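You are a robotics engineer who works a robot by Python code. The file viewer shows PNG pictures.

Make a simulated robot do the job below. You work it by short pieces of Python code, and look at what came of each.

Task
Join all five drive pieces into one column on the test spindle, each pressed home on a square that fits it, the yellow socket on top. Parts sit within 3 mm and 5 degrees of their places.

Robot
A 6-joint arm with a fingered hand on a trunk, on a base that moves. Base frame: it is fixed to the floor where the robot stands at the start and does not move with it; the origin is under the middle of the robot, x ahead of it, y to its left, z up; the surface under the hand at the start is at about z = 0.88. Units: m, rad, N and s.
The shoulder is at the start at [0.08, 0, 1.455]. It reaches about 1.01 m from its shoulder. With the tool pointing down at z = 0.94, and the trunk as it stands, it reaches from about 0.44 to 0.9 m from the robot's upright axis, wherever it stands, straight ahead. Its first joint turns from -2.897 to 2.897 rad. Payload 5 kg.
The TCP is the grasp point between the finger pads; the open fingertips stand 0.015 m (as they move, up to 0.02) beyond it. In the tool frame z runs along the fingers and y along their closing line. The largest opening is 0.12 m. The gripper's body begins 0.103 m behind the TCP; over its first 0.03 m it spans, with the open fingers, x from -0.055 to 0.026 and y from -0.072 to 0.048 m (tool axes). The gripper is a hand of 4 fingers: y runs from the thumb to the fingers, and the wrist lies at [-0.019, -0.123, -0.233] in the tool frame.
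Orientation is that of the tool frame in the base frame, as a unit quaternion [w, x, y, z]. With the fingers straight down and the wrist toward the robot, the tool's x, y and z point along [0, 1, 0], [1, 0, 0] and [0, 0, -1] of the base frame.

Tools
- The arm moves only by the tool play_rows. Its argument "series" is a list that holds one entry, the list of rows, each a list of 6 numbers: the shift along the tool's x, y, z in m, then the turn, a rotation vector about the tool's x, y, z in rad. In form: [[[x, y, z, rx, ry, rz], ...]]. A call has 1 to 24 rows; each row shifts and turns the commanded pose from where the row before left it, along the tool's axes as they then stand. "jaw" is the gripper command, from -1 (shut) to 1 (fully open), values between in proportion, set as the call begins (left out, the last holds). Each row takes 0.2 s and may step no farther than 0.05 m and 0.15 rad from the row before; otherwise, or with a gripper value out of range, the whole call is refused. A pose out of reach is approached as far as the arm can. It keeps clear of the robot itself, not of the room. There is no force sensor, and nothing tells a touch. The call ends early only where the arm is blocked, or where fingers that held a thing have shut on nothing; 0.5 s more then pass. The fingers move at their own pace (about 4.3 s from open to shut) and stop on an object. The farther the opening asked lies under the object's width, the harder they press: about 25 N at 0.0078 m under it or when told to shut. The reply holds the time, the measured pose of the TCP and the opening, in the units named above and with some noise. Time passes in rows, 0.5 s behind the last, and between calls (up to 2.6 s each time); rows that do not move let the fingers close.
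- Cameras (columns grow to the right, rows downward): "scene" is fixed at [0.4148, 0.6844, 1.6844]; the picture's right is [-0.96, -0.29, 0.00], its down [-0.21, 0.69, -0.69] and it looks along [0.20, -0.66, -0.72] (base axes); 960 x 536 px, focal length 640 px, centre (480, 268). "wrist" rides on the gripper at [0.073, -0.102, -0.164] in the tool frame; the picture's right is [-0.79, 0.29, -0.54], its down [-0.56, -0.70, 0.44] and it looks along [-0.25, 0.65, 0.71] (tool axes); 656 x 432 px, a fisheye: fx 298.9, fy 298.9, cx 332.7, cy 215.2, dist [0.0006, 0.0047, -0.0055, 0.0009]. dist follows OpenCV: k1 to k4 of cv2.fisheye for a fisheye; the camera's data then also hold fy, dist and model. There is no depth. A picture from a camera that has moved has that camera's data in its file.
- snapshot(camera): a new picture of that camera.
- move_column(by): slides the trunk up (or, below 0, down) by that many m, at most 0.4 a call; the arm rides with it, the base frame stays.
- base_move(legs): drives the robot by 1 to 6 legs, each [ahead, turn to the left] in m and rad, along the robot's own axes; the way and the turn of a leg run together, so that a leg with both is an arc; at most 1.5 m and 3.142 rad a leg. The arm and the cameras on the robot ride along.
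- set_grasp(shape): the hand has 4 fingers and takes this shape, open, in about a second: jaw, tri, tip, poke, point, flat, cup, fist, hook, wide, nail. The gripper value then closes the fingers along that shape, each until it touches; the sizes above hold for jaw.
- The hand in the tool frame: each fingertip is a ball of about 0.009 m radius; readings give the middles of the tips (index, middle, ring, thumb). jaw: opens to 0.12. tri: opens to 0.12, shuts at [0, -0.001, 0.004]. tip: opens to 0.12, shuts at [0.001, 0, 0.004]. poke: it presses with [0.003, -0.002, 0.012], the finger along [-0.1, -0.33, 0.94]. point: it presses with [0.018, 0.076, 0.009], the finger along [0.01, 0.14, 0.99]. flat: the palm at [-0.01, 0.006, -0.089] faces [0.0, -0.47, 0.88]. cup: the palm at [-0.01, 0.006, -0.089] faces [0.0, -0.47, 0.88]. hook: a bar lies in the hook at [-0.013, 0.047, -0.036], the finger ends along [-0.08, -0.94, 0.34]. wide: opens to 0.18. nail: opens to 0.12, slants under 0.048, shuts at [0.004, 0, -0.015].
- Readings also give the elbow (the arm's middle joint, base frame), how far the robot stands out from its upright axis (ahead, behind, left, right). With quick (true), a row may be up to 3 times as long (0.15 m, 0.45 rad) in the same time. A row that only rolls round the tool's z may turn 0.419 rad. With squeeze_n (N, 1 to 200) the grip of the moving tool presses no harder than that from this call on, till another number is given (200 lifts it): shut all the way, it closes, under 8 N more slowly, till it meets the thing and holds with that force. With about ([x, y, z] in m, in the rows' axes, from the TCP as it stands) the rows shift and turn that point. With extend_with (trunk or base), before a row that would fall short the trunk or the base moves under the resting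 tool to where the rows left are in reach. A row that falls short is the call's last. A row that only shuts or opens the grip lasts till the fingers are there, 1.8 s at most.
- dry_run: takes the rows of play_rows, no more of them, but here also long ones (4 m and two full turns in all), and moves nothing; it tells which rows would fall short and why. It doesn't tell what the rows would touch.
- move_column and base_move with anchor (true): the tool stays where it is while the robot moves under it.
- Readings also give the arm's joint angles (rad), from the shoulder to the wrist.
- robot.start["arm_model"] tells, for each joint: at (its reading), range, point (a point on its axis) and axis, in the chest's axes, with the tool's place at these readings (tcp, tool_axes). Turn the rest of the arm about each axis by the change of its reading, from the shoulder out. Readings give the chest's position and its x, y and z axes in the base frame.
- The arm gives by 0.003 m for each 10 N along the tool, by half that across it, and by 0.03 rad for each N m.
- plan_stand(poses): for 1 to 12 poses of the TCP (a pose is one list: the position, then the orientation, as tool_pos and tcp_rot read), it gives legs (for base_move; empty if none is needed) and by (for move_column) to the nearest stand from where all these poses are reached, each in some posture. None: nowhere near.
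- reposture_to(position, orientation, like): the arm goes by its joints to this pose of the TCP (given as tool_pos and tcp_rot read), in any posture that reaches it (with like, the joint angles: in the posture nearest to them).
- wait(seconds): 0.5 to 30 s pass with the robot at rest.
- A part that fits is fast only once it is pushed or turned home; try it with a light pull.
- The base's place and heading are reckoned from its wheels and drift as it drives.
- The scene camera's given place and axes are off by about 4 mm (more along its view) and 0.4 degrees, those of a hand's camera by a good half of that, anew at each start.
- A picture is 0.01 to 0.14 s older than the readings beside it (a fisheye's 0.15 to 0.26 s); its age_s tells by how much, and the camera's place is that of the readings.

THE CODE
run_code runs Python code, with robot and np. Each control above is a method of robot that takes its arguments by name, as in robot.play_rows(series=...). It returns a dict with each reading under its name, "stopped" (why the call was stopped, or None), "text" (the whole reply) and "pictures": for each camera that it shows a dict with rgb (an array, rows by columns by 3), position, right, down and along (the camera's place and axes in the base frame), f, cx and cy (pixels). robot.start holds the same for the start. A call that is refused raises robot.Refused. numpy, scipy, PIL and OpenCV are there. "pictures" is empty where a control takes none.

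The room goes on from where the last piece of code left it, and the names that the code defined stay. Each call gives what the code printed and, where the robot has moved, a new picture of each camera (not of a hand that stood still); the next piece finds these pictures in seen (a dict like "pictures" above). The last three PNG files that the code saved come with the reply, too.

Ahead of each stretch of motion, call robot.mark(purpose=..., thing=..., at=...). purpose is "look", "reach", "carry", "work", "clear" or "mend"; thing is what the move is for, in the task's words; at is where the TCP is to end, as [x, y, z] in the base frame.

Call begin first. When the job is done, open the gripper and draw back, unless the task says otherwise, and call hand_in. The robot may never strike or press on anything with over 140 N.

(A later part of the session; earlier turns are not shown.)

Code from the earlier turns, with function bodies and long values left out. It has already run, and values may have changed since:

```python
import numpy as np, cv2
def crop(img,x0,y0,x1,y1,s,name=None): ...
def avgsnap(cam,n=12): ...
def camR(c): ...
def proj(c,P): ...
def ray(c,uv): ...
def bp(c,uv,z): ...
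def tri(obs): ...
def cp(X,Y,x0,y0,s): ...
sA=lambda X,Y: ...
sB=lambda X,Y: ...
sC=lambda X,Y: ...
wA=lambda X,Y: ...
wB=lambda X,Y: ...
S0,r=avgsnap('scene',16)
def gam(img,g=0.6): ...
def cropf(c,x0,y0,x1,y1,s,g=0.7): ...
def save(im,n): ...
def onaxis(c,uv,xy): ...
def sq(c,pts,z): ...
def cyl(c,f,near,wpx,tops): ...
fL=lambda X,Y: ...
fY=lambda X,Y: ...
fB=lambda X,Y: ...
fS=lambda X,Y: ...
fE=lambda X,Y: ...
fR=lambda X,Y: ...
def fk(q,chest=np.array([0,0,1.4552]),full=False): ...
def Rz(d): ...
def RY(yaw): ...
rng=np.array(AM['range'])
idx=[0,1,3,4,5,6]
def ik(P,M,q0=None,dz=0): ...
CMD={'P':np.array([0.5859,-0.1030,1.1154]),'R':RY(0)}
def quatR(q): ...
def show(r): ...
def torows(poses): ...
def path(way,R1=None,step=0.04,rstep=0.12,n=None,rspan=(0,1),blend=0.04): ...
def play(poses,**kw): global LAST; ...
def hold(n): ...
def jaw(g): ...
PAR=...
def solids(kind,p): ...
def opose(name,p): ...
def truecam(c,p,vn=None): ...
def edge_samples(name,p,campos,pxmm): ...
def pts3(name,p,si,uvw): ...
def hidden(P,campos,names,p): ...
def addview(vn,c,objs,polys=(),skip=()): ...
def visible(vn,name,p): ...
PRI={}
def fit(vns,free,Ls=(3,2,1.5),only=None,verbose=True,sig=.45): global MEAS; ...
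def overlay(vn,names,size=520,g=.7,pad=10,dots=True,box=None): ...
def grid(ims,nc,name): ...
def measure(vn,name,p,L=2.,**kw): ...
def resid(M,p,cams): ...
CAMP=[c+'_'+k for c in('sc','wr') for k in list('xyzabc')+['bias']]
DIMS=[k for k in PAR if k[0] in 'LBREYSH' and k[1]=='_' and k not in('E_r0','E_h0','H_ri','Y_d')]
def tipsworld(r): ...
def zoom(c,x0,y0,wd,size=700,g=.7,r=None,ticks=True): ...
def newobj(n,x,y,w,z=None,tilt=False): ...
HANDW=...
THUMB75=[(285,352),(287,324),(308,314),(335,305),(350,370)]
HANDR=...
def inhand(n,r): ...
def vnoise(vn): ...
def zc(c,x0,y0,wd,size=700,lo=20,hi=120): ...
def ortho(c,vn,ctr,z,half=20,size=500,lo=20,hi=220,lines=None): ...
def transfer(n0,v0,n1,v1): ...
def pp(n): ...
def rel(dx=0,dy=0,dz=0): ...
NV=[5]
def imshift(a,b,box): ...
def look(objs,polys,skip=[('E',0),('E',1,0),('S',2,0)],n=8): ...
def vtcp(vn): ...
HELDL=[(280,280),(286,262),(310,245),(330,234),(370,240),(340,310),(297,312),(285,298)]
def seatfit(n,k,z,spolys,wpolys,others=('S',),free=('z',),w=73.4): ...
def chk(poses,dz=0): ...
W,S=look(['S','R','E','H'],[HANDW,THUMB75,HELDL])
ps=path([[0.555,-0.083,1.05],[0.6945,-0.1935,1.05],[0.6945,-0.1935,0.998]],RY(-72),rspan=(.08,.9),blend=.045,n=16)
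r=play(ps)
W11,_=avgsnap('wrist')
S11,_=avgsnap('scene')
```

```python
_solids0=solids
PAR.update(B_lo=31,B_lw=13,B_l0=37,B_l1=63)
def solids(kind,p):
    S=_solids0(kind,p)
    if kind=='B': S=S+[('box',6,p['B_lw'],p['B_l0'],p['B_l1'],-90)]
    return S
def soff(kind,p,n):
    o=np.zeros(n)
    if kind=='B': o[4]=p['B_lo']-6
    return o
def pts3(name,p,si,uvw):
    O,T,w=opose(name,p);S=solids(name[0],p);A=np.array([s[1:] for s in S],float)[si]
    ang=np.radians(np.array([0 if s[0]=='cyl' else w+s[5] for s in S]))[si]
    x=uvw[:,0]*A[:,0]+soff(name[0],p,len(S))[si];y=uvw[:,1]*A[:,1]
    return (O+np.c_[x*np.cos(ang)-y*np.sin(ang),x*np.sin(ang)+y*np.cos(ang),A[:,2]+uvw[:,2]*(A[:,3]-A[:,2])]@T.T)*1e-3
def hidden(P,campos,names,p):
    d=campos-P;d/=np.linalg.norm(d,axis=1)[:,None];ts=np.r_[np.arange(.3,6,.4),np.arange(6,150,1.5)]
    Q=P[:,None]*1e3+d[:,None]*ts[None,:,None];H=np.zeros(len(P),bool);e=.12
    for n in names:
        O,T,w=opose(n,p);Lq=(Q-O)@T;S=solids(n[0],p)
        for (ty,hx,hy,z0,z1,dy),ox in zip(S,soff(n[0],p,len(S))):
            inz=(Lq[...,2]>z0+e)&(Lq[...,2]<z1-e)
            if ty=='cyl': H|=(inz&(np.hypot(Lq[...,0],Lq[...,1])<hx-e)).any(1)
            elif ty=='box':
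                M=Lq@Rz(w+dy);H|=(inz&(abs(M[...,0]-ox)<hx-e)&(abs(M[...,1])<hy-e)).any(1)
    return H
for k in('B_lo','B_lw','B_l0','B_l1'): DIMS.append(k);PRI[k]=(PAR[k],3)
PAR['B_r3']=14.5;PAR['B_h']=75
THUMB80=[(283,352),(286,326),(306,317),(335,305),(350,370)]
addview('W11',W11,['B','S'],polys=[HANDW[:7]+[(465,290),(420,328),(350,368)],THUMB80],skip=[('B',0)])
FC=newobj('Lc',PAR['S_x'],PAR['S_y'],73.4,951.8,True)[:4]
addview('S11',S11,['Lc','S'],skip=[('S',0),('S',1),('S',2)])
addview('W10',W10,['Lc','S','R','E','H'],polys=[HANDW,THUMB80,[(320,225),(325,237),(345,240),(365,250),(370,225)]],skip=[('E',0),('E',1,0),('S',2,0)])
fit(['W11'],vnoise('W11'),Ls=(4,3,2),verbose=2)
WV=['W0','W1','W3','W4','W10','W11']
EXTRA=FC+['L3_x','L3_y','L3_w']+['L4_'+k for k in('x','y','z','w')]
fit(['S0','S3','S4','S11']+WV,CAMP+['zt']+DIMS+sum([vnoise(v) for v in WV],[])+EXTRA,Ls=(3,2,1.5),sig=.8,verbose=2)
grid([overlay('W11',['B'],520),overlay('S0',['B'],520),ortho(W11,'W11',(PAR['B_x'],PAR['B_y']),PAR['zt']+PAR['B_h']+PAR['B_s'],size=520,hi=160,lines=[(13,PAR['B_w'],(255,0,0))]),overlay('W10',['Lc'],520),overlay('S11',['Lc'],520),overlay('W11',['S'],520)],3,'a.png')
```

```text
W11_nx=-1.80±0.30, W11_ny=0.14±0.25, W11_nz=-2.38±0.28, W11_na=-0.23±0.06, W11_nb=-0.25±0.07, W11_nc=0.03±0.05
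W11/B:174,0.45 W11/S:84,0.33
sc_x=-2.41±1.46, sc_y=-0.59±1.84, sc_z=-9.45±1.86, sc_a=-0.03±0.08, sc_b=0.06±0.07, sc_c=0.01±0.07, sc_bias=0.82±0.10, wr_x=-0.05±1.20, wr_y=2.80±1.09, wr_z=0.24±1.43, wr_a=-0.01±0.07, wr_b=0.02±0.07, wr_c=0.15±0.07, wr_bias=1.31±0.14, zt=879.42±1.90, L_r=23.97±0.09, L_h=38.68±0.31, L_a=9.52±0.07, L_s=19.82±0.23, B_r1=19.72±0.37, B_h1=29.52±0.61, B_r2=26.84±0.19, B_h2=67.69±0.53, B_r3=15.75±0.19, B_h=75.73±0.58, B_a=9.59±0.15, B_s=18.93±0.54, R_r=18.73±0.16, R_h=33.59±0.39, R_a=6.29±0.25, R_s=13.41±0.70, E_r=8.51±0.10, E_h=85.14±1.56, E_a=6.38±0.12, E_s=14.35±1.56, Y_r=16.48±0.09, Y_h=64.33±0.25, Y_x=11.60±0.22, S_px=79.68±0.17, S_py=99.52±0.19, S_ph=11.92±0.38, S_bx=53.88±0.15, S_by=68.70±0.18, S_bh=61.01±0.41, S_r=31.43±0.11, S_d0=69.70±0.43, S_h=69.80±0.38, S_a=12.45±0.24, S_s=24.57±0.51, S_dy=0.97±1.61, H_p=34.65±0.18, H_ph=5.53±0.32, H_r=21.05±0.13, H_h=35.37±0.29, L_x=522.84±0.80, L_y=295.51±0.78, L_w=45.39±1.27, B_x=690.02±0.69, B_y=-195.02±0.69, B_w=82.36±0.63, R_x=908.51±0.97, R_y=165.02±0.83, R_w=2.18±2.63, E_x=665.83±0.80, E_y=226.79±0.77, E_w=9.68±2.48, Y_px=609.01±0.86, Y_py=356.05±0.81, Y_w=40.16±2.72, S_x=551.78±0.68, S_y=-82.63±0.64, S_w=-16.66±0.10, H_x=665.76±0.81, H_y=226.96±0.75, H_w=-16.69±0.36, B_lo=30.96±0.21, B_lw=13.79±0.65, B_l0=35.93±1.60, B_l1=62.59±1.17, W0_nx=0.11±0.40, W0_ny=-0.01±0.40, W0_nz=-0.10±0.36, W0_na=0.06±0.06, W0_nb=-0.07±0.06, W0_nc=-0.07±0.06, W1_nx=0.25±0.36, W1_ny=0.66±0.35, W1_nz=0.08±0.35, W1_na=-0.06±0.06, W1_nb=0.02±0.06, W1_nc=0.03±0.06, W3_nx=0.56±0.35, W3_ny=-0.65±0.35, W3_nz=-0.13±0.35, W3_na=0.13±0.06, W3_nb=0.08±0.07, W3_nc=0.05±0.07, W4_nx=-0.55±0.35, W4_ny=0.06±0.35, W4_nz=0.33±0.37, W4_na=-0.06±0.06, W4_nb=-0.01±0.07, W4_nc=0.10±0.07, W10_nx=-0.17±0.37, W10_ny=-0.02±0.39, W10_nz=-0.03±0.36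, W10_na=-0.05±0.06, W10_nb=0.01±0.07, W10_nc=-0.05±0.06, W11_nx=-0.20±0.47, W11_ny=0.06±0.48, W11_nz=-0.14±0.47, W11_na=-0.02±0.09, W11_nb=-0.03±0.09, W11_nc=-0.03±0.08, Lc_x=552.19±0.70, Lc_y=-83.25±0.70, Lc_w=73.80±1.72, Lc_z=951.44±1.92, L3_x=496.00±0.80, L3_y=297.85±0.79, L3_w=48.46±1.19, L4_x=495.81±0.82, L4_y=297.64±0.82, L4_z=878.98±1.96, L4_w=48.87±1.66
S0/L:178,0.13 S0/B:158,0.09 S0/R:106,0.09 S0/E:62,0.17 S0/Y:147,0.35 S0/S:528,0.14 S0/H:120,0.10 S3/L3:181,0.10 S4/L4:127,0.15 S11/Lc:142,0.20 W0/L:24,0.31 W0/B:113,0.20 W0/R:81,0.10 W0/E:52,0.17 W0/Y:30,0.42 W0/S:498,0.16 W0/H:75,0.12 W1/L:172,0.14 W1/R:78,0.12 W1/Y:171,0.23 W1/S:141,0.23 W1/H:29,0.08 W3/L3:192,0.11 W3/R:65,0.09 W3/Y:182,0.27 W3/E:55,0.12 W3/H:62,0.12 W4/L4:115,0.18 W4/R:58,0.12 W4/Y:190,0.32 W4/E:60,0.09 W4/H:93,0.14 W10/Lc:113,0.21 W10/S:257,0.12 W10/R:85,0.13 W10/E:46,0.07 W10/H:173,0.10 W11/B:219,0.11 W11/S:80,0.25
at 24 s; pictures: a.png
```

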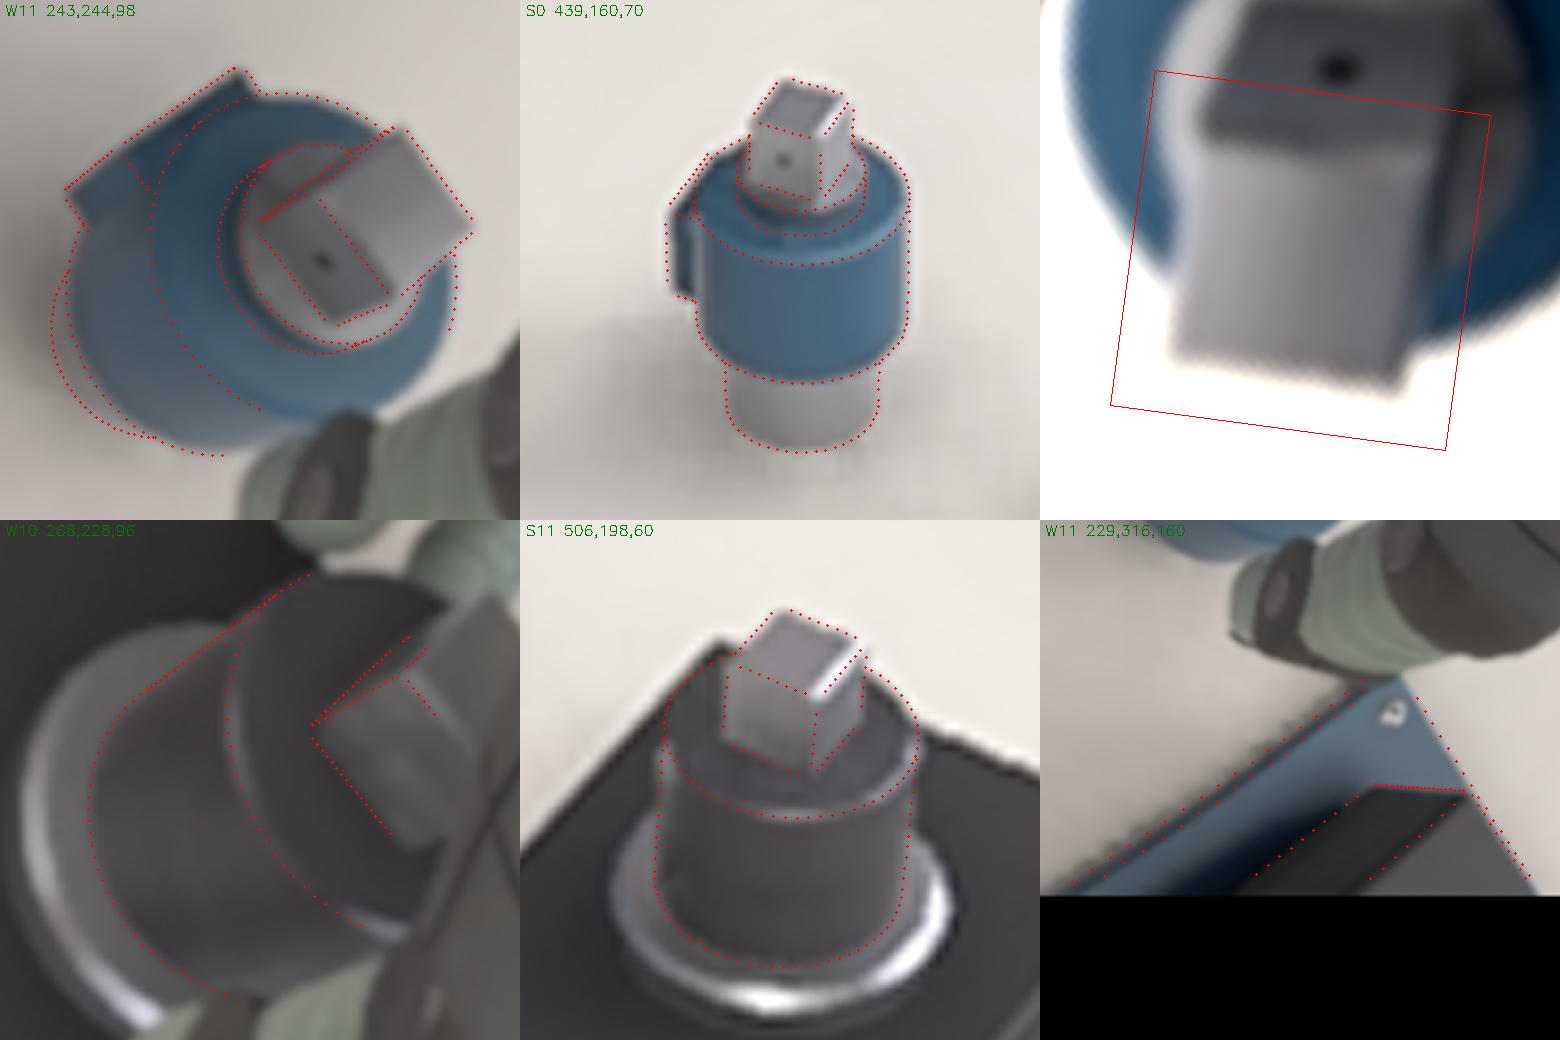

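```python
robot.mark(purpose='reach',thing='blue adapter (second drive piece)',at=[0.690,-0.196,0.932])
r=play(path([[0.6908,-0.1956,0.975],[0.6908,-0.1956,0.933]],n=6,blend=0.012))
S,_=avgsnap('scene',4);d=imshift(S11,S,(458,182,468,204));print(d,imshift(S11,S,(466,212,490,224)))
if abs(r['tool_pos'][2]-.9325)<.003 and np.abs(d[0]).max()<1.5:
    r=play(hold(1),jaw=-1,squeeze_n=40)
W12,_=avgsnap('wrist');S12,_=avgsnap('scene');NV[0]=12
grid([zoom(W12,240,180,180,r=r),zoom(S12,430,140,100,r=r)],2,'a.png')
```

```text
t 25.6 pos [ 0.69   -0.1971  0.9321] err mm [-0.8 -1.5 -0.9] roterr deg [-0.02  0.11  0.19] gap 0.0807 stopped None
   tips [[0.0108, 0.0481, 0.0043], [-0.0113, 0.049, 0.0052], [-0.0329, -0.0082, -0.0641], [0.0, -0.0509, 0.0041]] q [0.154, 0.482, 0.0, 1.358, -0.567, -1.525, 1.035] chest [-0.0002, 0.0004, 1.4551]
(array([-0.02,  0.07]), 0.985) (array([0.5 , 0.01]), 0.908)
t 27.7 pos [ 0.6903 -0.1974  0.9322] err mm [-0.5 -1.8 -0.8] roterr deg [0.11 0.02 0.19] gap 0.0445 stopped None
   tips [[0.0112, 0.0313, 0.0051], [-0.0122, 0.0311, 0.004], [-0.0335, -0.007, -0.0708], [-0.0003, -0.0335, 0.003]] q [0.154, 0.482, 0.0, 1.36, -0.567, -1.524, 1.035] chest [0.0001, 0.0001, 1.4551]
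at 28 s; pictures: scene, wrist, a.png
```

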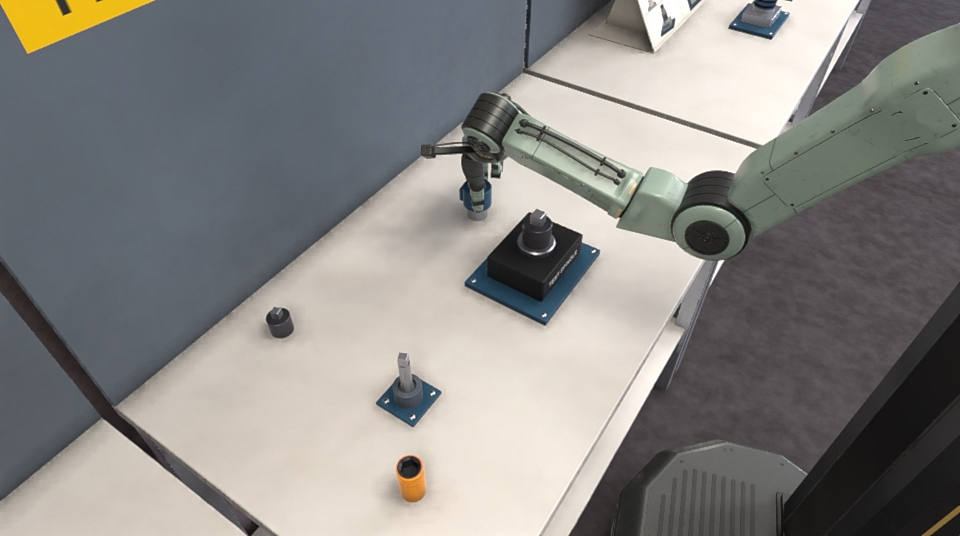

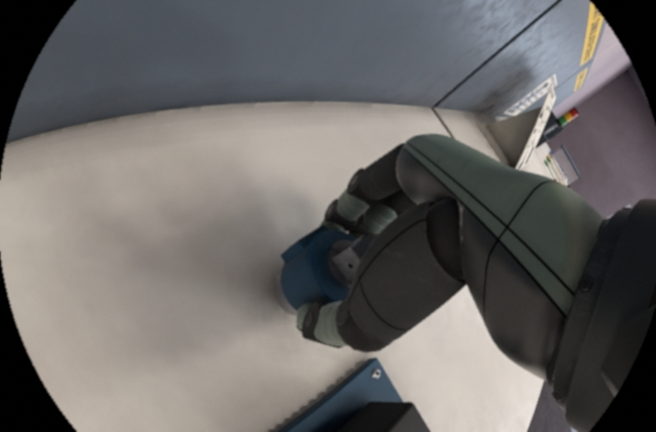

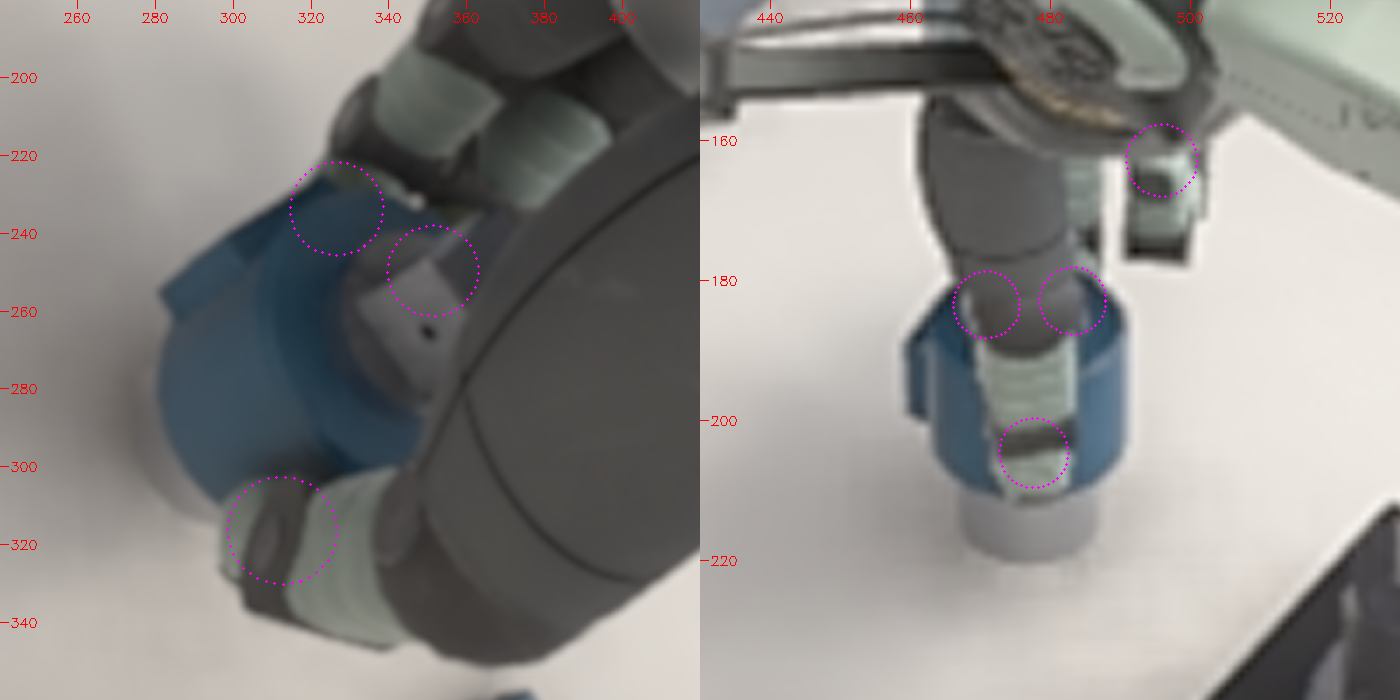

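```python
HANDB=[(410,128),(656,190),(656,432),(540,385),(497,352),(465,293),(420,332),(370,355),(335,350),(300,340),(293,322),(297,307),(310,299),(322,300),(342,296),(350,282),(357,262),(366,246),(378,230),(350,232),(322,222),(322,205),(350,175),(400,145)]
fr=newobj('B12',PAR['B_x'],PAR['B_y'],PAR['B_w'],PAR['zt'],True)
addview('W12',W12,['B12','S'],polys=[HANDB])
addview('S12',S12,['B12'],polys=[[(460,150),(490,150),(488,180),(485,190),(486,211),(470,213),(467,188),(463,176)]])
fit(['S12','W12'],[f for f in fr if f!='B12_z']+vnoise('W12'),Ls=(3,2,1.5),verbose=2)
grid([overlay('S12',['B12']),overlay('W12',['B12']),overlay('W12','S')],3,'a.png')
print(inhand('B12',r))
```

```text
B12_x=690.09±0.19, B12_y=-195.17±0.19, B12_w=82.16±0.31, B12_tx=0.38±0.17, B12_ty=0.05±0.21, W12_nx=-0.66±0.30, W12_ny=0.61±0.32, W12_nz=-0.21±0.29, W12_na=-0.06±0.07, W12_nb=-0.04±0.08, W12_nc=0.05±0.07
S12/B12:87,0.11 W12/B12:169,0.09 W12/S:83,0.17
(array([ 0.4774, -2.0773, 52.7879]), array([[ 0.4389, -0.8986, -0.0009],
       [-0.8985, -0.4389,  0.0046],
       [-0.0045, -0.0012, -1.    ]]))
at 28 s; pictures: a.png
```

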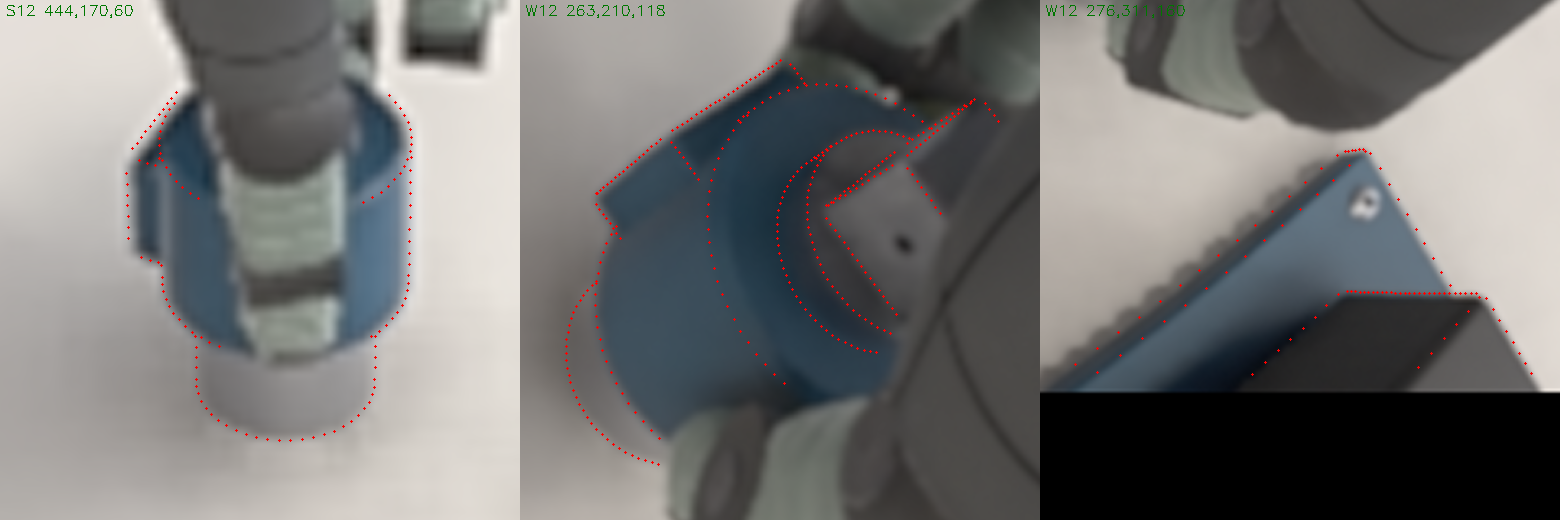

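```python
ps=path([[0.688,-0.193,1.095],[0.5549,-0.0827,1.098],[0.5549,-0.0827,1.0710]],RY(9.4),rspan=(.08,.95),blend=.08,n=16)
chk(ps);print(np.abs(np.array(torows(ps))).max(0))
robot.mark(purpose='carry',thing='blue adapter (second drive piece)',at=[0.554,-0.083,1.070])
r=play(ps)
HELDB=[(272,280),(277,254),(320,222),(370,230),(340,310),(297,320),(278,304)]
W,S=look(['S','R','E','H'],[HANDB,HELDB,[(255,300),(275,265),(310,265),(320,335),(270,335)]],n=12);print(imshift(W12,W,(305,238,352,292)))
grid([zoom(W,220,200,160),zoom(S,490,145,110)],2,'a.png')
```

```text
ik worst 0.0 margin 0.11 last q [ 0.33  0.23  0.    2.22  0.3  -1.85 -0.32]
[0.0146 0.0222 0.0231 0.     0.     0.1166]
t 31.5 pos [ 0.5558 -0.0834  1.0701] err mm [ 0.9 -0.7 -0.9] roterr deg [ 0.1  -0.24  0.09] gap 0.0425 stopped None
   tips [[0.0112, 0.0313, 0.0051], [-0.0121, 0.0308, 0.0055], [-0.033, -0.0054, -0.0781], [0.0002, -0.0342, 0.0032]] q [0.333, 0.227, 0.0, 2.218, 0.307, -1.845, -0.323] chest [0.0004, -0.0005, 1.4553]
view 13 (array([ 554.98,  -83.56, 1070.07]), array([ 0.14, -0.11,  9.6 ]))
(array([-0.06,  0.6 ]), 0.462)
at 31 s; pictures: scene, wrist, a.png
```

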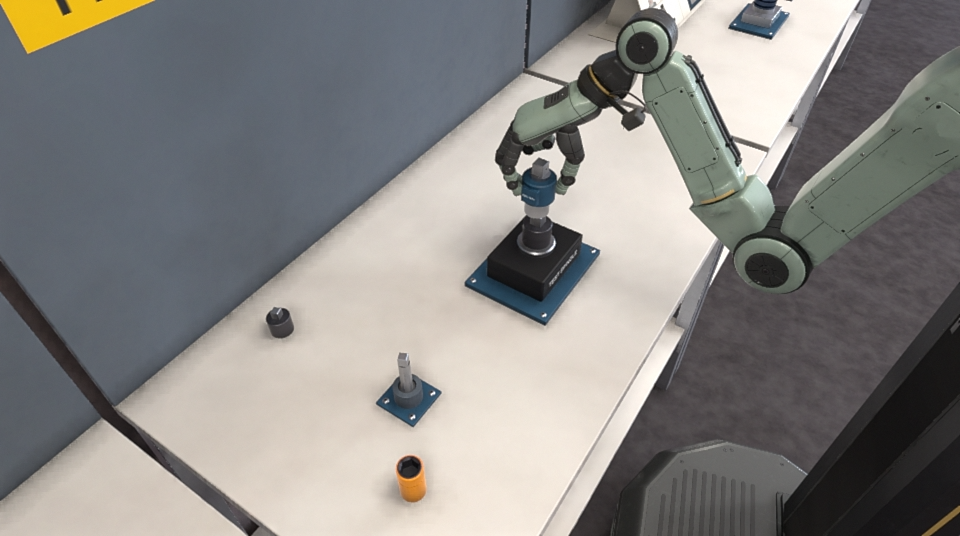

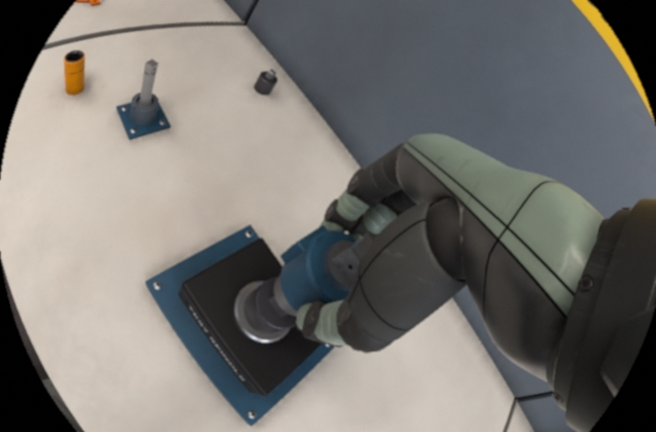

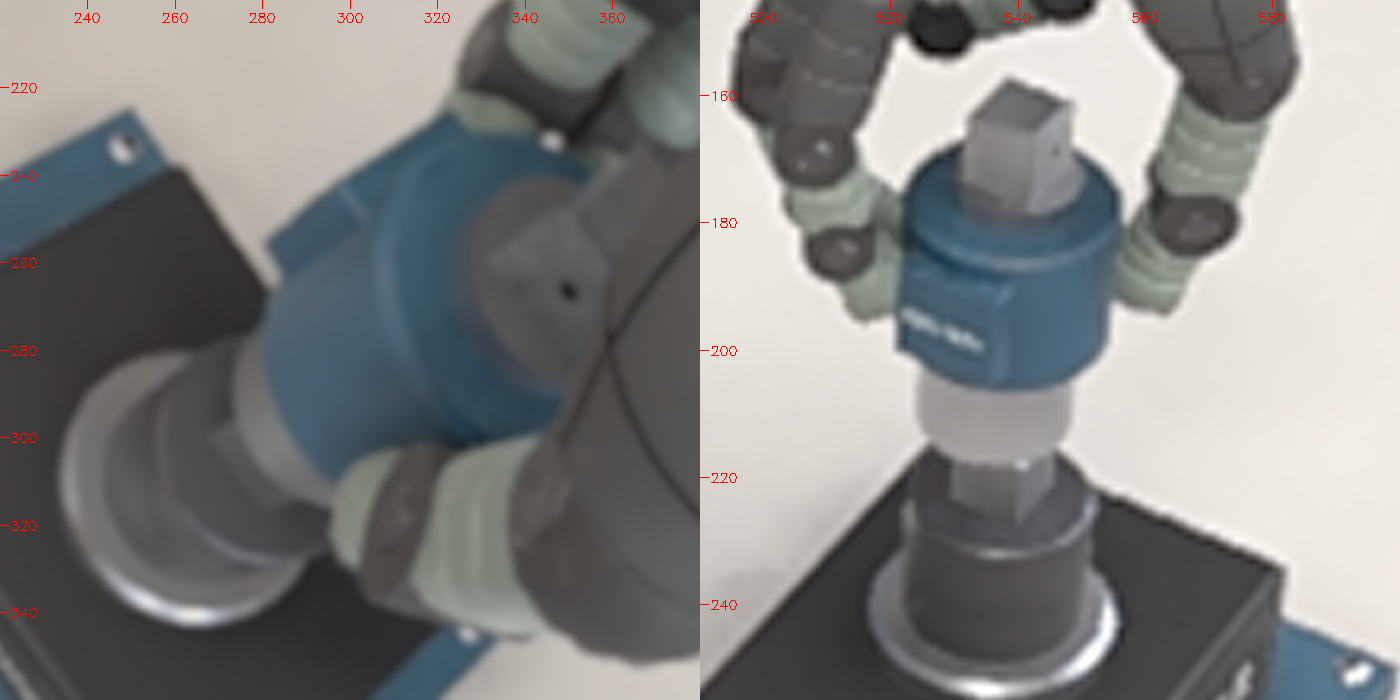

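```python
SK=[('E',0),('E',1,0),('S',2,0)]
fr=newobj('B13',0,0,0,0,True);transfer('B12','W12','B13','W13')
addview('W13',W13,['B13','Lc','S','R','E','H','Y'],polys=[HANDB],skip=SK)
addview('S13',S13,['B13','Lc','S'],polys=[[(495,150),(520,150),(522,175),(521,196),(510,197)],[(556,180),(560,150),(585,150),(570,196),(555,194)]],skip=SK)
fit(['W13'],vnoise('W13'),Ls=(2,1.5),only=['Lc','S','R','E','H','Y'],verbose=2);transfer('B12','W12','B13','W13')
fit(['W13','S13'],fr,Ls=(2,1.5),only=['B13'])
pp('Lc');print(vtcp('W13'))
grid([overlay('W13',['B13','Lc'],750,box=(225,210,150)),overlay('S13',['B13','Lc'],750,box=(485,150,110))],2,'a.png')
```

```text
B13 {'x': 555.73, 'y': -82.43, 'z': 1016.8, 'w': 163.66, 'tx': 0.23, 'ty': 0.13}
W13_nx=-0.70±0.19, W13_ny=0.07±0.20, W13_nz=1.08±0.15, W13_na=0.06±0.03, W13_nb=-0.07±0.03, W13_nc=-0.06±0.02
W13/Lc:120,0.22 W13/S:319,0.22 W13/R:75,0.15 W13/E:62,0.14 W13/H:96,0.10 W13/Y:79,0.12
B13 {'x': 555.72, 'y': -82.52, 'z': 1016.76, 'w': 163.68, 'tx': 0.25, 'ty': 0.14}
B13_x=555.92±0.12, B13_y=-82.76±0.14, B13_w=164.01±0.25, B13_z=1016.46±0.12, B13_tx=0.22±0.13, B13_ty=-0.43±0.12
W13/B13:194,0.14 S13/B13:205,0.16
Lc {'x': 552.19, 'y': -83.25, 'z': 951.44, 'w': 73.8, 'tx': 0.0, 'ty': 0.0}
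(array([ 554.98,  -83.67, 1070.03]), array([ 0.17, -0.11,  9.62]))
at 31 s; pictures: a.png
```

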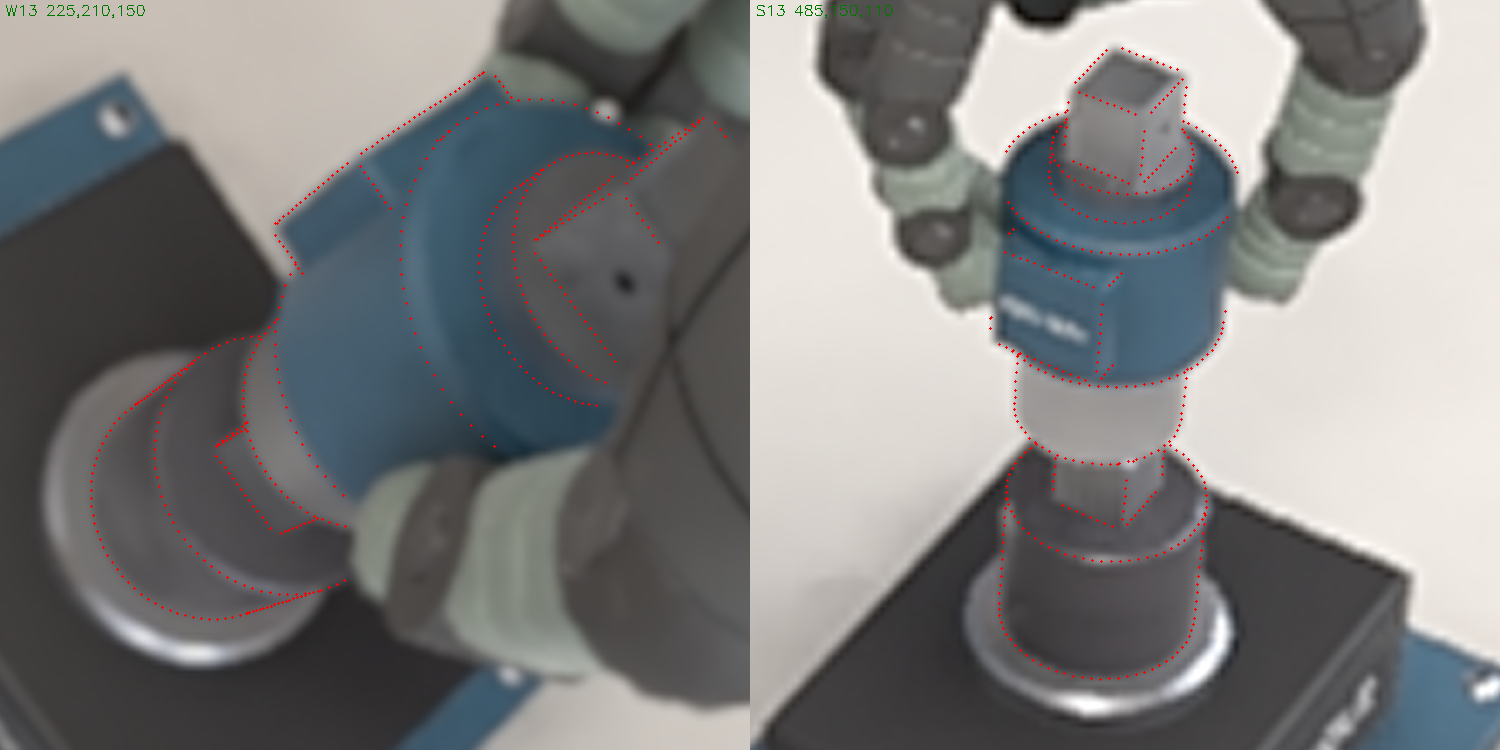

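```python
r=play(path([rel(-3.7,-.4,-4.5)],Rz(-.4)@CMD['R'],n=3))
def hover(kind,prev,pv,objs,wpolys,spolys,free='xyz',skip=SK):
    NV[0]+=1;k=NV[0];W,_=avgsnap('wrist',10);S,_=avgsnap('scene',10);globals()[f'W{k}']=W;globals()[f'S{k}']=S
    n=f'{kind}{k}';wv,sv=f'W{k}',f'S{k}';newobj(n,0,0,0,0,True)
    addview(wv,W,[n]+objs,polys=wpolys,skip=skip);addview(sv,S,[n]+objs,polys=spolys,skip=skip);nz=vnoise(wv)
    import io,contextlib
    with contextlib.redirect_stdout(io.StringIO()): transfer(prev,pv,n,wv)
    fit([wv],nz,Ls=(3,2,1.5),only=objs,verbose=False);print('view',k,vtcp(wv));transfer(prev,pv,n,wv)
    fit([wv,sv],[n+'_'+f for f in free],Ls=(2.5,1.5),only=[n]);return n,wv,sv
SPB=[[(495,150),(520,150),(523,175),(522,199),(510,200)],[(557,180),(560,150),(585,150),(572,199),(556,197)]]
n,wv,sv=hover('B','B13','W13',['Lc','S','R','E','H','Y'],[HANDB],SPB)
```

```text
t 32.3 pos [ 0.5523 -0.0833  1.0661] err mm [ 1.1 -0.2 -0.4] roterr deg [ 0.17 -0.15  0.08] gap 0.0425 stopped None
   tips [[0.0112, 0.0313, 0.0051], [-0.0121, 0.0308, 0.0055], [-0.033, -0.0054, -0.0781], [0.0002, -0.0342, 0.0032]] q [0.335, 0.211, 0.0, 2.227, 0.302, -1.836, -0.321] chest [0.0006, -0.0006, 1.4553]
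view 14 (array([ 551.4 ,  -83.88, 1066.58]), array([ 0.22, -0.19,  9.03]))
B14 {'x': 552.42, 'y': -82.94, 'z': 1013.02, 'w': 163.42, 'tx': 0.27, 'ty': -0.51}
B14_x=552.26±0.10, B14_y=-82.89±0.06, B14_z=1012.96±0.13
W14/B14:193,0.28 S14/B14:204,0.32
at 32 s; pictures: scene, wrist
```

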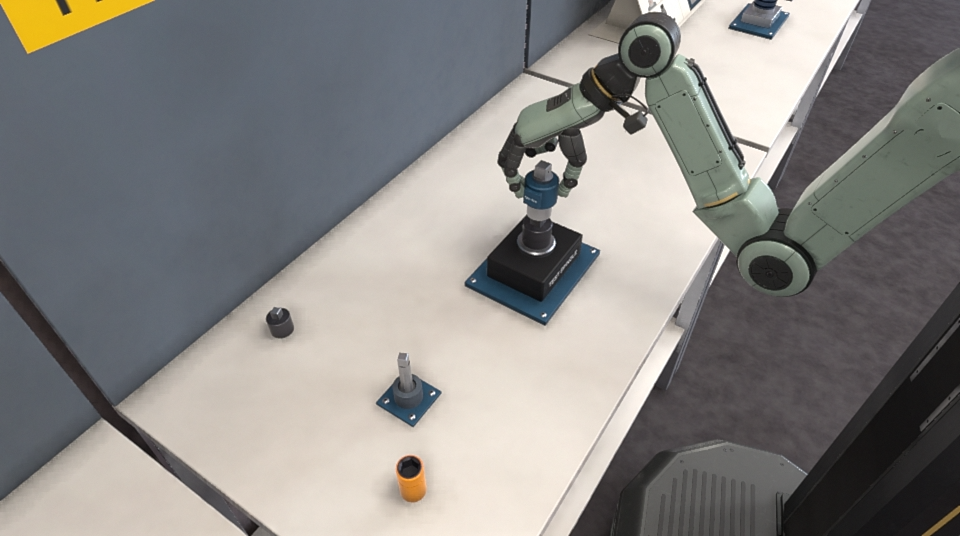

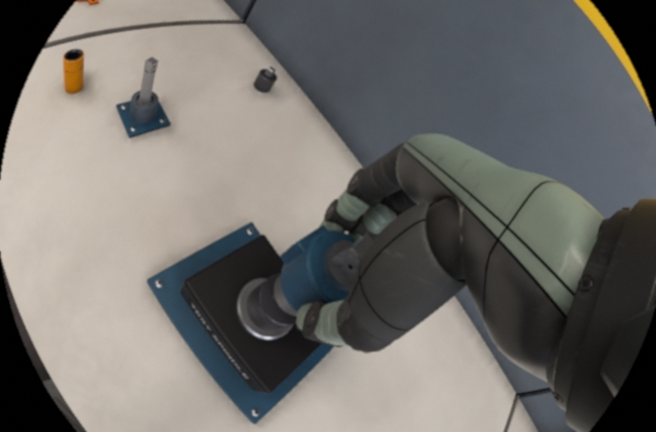

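```python
fit([wv,sv],[n+'_'+f for f in('x','y','z','w','tx','ty')],Ls=(2,1.5),only=[n])
dx,dy=552.1-PAR[n+'_x'],-83.05-PAR[n+'_y'];print(dx,dy)
assert np.hypot(dx,dy)<1.2 and np.hypot(PAR[n+'_tx'],PAR[n+'_ty'])<1.2
robot.mark(purpose='work',thing='blue adapter onto the large reducer',at=[0.552,-0.083,1.043])
r=play(path([rel(dx,dy,-1.5),rel(dx,dy,-11)],n=4,blend=.001))
if r['tool_pos'][2]-CMD['P'][2]<.002:
    r=play(path([rel(0,0,-25)],n=7))
n,wv,sv=hover('B',n,wv,['Lc','S','R','E','H','Y'],[HANDB],[np.array(p)+[0,10] for p in SPB],free=('x','y','z','w','tx','ty'))
grid([overlay(wv,[n,'Lc'],750,box=(225,210,150)),overlay(sv,[n,'Lc'],750,box=(485,150,110))],2,'a.png')
```

```text
B14_x=552.44±0.15, B14_y=-83.07±0.15, B14_z=1012.93±0.13, B14_w=162.99±0.29, B14_tx=0.08±0.15, B14_ty=-0.82±0.15
W14/B14:191,0.26 S14/B14:204,0.29
-0.34298272365651883 0.022666480009917223
t 33.2 pos [ 0.5512 -0.0827  1.0561] err mm [0.3 0.4 0.6] roterr deg [ 0.1  -0.24  0.08] gap 0.0425 stopped None
   tips [[0.0112, 0.0313, 0.0051], [-0.0121, 0.0308, 0.0055], [-0.033, -0.0054, -0.0781], [-0.0022, -0.0325, 0.0031]] q [0.333, 0.19, 0.0, 2.215, 0.298, -1.803, -0.33] chest [0.0007, -0.0006, 1.4553]
t 34.8 pos [ 0.5514 -0.0829  1.0432] err mm [ 0.5  0.2 12.7] roterr deg [-0.27 -0.67 -0.08] gap 0.0443 stopped None
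   tips [[0.0112, 0.0313, 0.0051], [-0.0121, 0.0309, 0.004], [-0.033, -0.0054, -0.0781], [-0.0022, -0.0325, 0.0031]] q [0.33, 0.168, 0.0, 2.192, 0.29, -1.754, -0.346] chest [-0.0021, 0.0004, 1.4551]
view 15 (array([ 550.77,  -83.64, 1043.77]), array([-0.23, -0.57,  8.89]))
B15 {'x': 552.21, 'y': -83.22, 'z': 990.13, 'w': 162.86, 'tx': -0.33, 'ty': -1.23}
B15_x=552.28±0.12, B15_y=-83.45±0.14, B15_z=991.43±0.14, B15_w=163.98±0.30, B15_tx=-0.15±0.14, B15_ty=-0.05±0.12
W15/B15:183,0.13 S15/B15:184,0.18
at 35 s; pictures: scene, wrist, a.png
```

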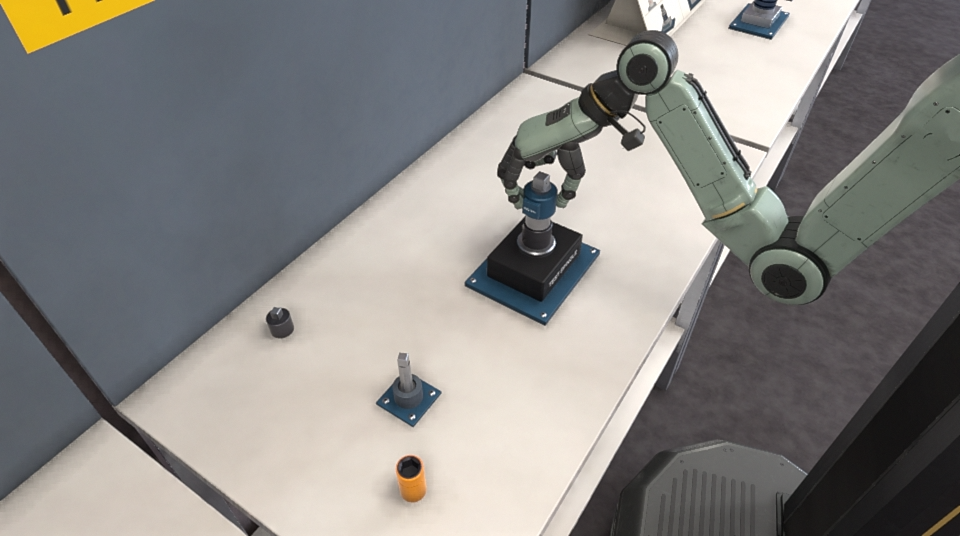

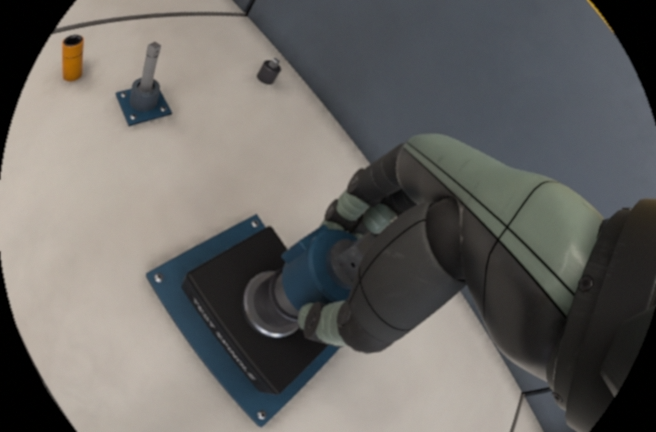

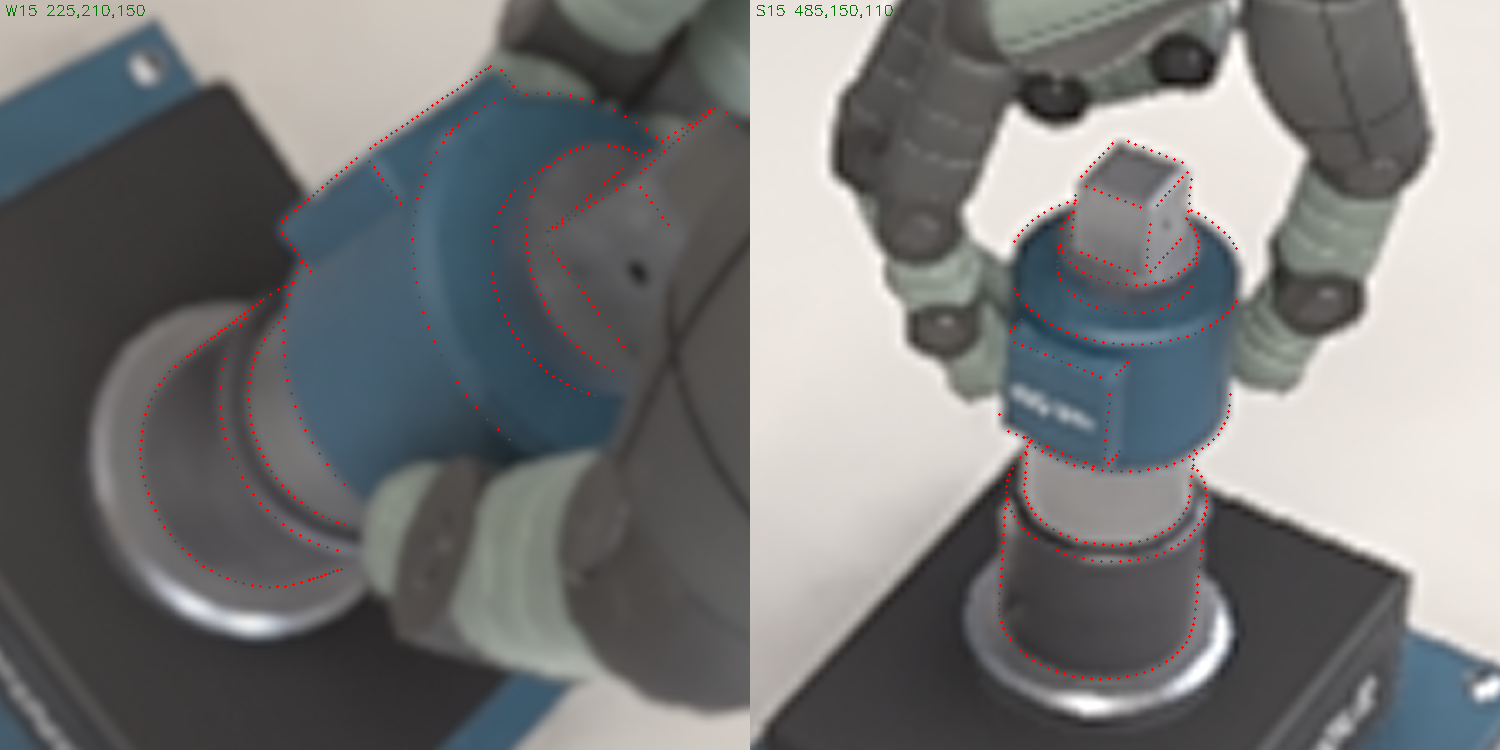

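```python
robot.mark(purpose='work',thing='light pull on the blue adapter',at=[0.551,-0.083,1.045])
r=play(path([rel(0,0,18.5)],n=5))
n,wv,sv=hover('B',n,wv,['Lc','S','R','E','H','Y'],[HANDB],[np.array(p)+[0,10] for p in SPB],free=('x','y','z','w','tx','ty'))
print(imshift(S15,S16,(527,168,553,228)))
```

```text
t 35.9 pos [ 0.5517 -0.0846  1.0457] err mm [ 0.8 -1.5 -3.3] roterr deg [-0.17  0.15  0.01] gap 0.0428 stopped None
   tips [[0.0112, 0.0313, 0.0051], [-0.0122, 0.0317, 0.0055], [-0.033, -0.0054, -0.0781], [-0.0022, -0.0325, 0.0031]] q [0.332, 0.175, 0.0, 2.203, 0.291, -1.78, -0.34] chest [0.0022, -0.0004, 1.4548]
view 16 (array([ 551.22,  -83.75, 1044.98]), array([-0.02,  0.1 ,  9.01]))
B16 {'x': 552.1, 'y': -83.43, 'z': 992.62, 'w': 164.1, 'tx': -0.0, 'ty': 0.63}
B16_x=552.33±0.13, B16_y=-83.33±0.15, B16_z=991.59±0.14, B16_w=163.82±0.30, B16_tx=-0.13±0.14, B16_ty=-0.04±0.13
W16/B16:200,0.15 S16/B16:188,0.21
(array([ 0.  , -0.08]), 0.995)
at 36 s; pictures: scene, wrist
```

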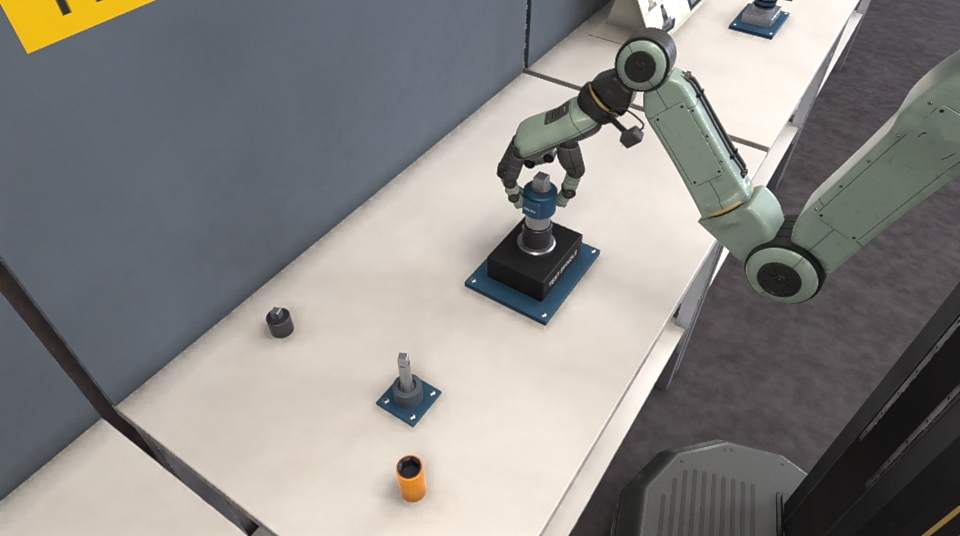

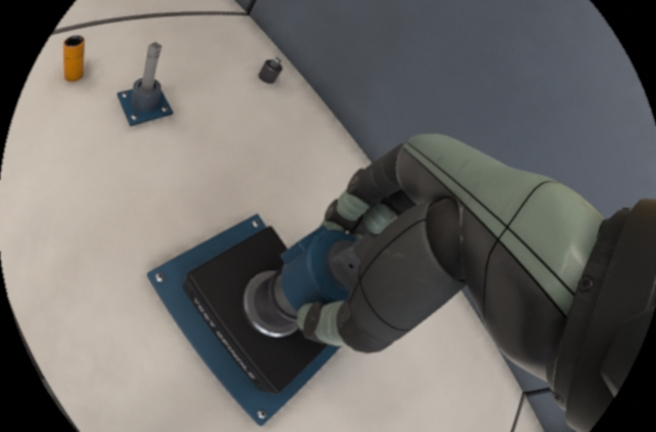

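```python
tc=truecam(S0,PAR);a,b=bp(tc,(117,405),.8794),bp(tc,(470,120),.8794);print(a,b)
d=(b-a)/np.linalg.norm(b-a);print('wall dist',np.cross(d,np.array([.9085,.165,.8794])-a)[2])
tw=truecam(W13,PAR,'W13');print(bp(tw,(246,25),.8794),bp(tw,(360,167),.8794))
for dz in(-.06,-.08,-.1,-.12):
    q,e=ik(np.array([.909,.165,.903]),RY(15),dz=dz);print('small',dz,q.round(2),round(e,4))
for nm,P,y in[('placeR',[.552,-.083,1.14],-4),('ext',[.666,.227,.95],20),('placeE',[.552,-.083,1.21],-6),('sock',[.609,.356,.915],20),('sock',[.609,.356,.915],0),('placeY',[.552,-.083,1.235],-12),('placeY',[.552,-.083,1.25],-12)]:
    for dz in(0.05,.1,.106):
        q,e=ik(np.array(P),RY(y),dz=dz);print(nm,P,dz,q.round(2),round(e,4))
```

```text
[1.0689 0.3613 0.8794] [ 0.7998 -0.4988  0.8794]
wall dist -0.09449283688445913
[1.0729 0.366  0.8794] [ 0.9341 -0.0878  0.8794]
small -0.06 [-0.16  1.13  0.    0.21  0.09 -0.67 -0.15] 0.0158
small -0.08 [-0.16  1.15  0.    0.21  0.09 -0.7  -0.15] 0.0101
small -0.1 [-0.16  1.18  0.    0.21  0.09 -0.74 -0.15] 0.005
small -0.12 [-0.16  1.21  0.    0.21  0.09 -0.77 -0.15] 0.0003
placeR [0.552, -0.083, 1.14] 0.05 [ 0.26  0.23  0.    2.29  0.12 -1.89 -0.12] 0.0
placeR [0.552, -0.083, 1.14] 0.1 [ 0.26  0.14  0.    2.23  0.12 -1.73 -0.14] 0.0
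placeR [0.552, -0.083, 1.14] 0.106 [ 0.26  0.13  0.    2.22  0.12 -1.71 -0.14] 0.0
ext [0.666, 0.227, 0.95] 0.05 [-0.34  0.33  0.    1.51  0.01 -1.19 -0.01] 0.0
ext [0.666, 0.227, 0.95] 0.1 [-0.34  0.32  0.    1.38  0.01 -1.05 -0.01] 0.0
ext [0.666, 0.227, 0.95] 0.106 [-0.34  0.32  0.    1.36  0.01 -1.03 -0.02] 0.0
placeE [0.552, -0.083, 1.21] 0.05 [ 0.26  0.34  0.    2.35  0.11 -2.01 -0.07] 0.0195
placeE [0.552, -0.083, 1.21] 0.1 [ 0.25  0.27  0.    2.31  0.1  -1.95 -0.08] 0.0
placeE [0.552, -0.083, 1.21] 0.106 [ 0.25  0.26  0.    2.31  0.09 -1.93 -0.08] 0.0
sock [0.609, 0.356, 0.915] 0.05 [-0.61  0.34  0.    1.39 -0.18 -1.1   0.29] 0.0
sock [0.609, 0.356, 0.915] 0.1 [-0.61  0.34  0.    1.23 -0.19 -0.96  0.33] 0.0
sock [0.609, 0.356, 0.915] 0.106 [-0.61  0.35  0.    1.21 -0.2  -0.94  0.33] 0.0
sock [0.609, 0.356, 0.915] 0.05 [-0.69  0.38  0.    1.33 -0.42 -1.21  0.74] 0.0
sock [0.609, 0.356, 0.915] 0.1 [-0.69  0.38  0.    1.17 -0.45 -1.07  0.81] 0.0
sock [0.609, 0.356, 0.915] 0.106 [-0.69  0.39  0.    1.15 -0.46 -1.06  0.82] 0.0
placeY [0.552, -0.083, 1.235] 0.05 [ 0.22  0.36  0.    2.38  0.01 -2.01 -0.  ] 0.0354
placeY [0.552, -0.083, 1.235] 0.1 [ 0.22  0.32  0.    2.34  0.01 -2.01 -0.  ] 0.0039
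placeY [0.552, -0.083, 1.235] 0.106 [ 0.22  0.31  0.    2.34  0.   -2.01 -0.  ] 0.0001
placeY [0.552, -0.083, 1.25] 0.05 [ 0.22  0.37  0.    2.39  0.02 -2.01  0.  ] 0.0446
placeY [0.552, -0.083, 1.25] 0.1 [ 0.22  0.33  0.    2.36  0.01 -2.01 -0.  ] 0.0134
placeY [0.552, -0.083, 1.25] 0.106 [ 0.22  0.32  0.    2.35  0.01 -2.01 -0.  ] 0.0096
at 36 s; pictures: none, as the robot has not moved
```

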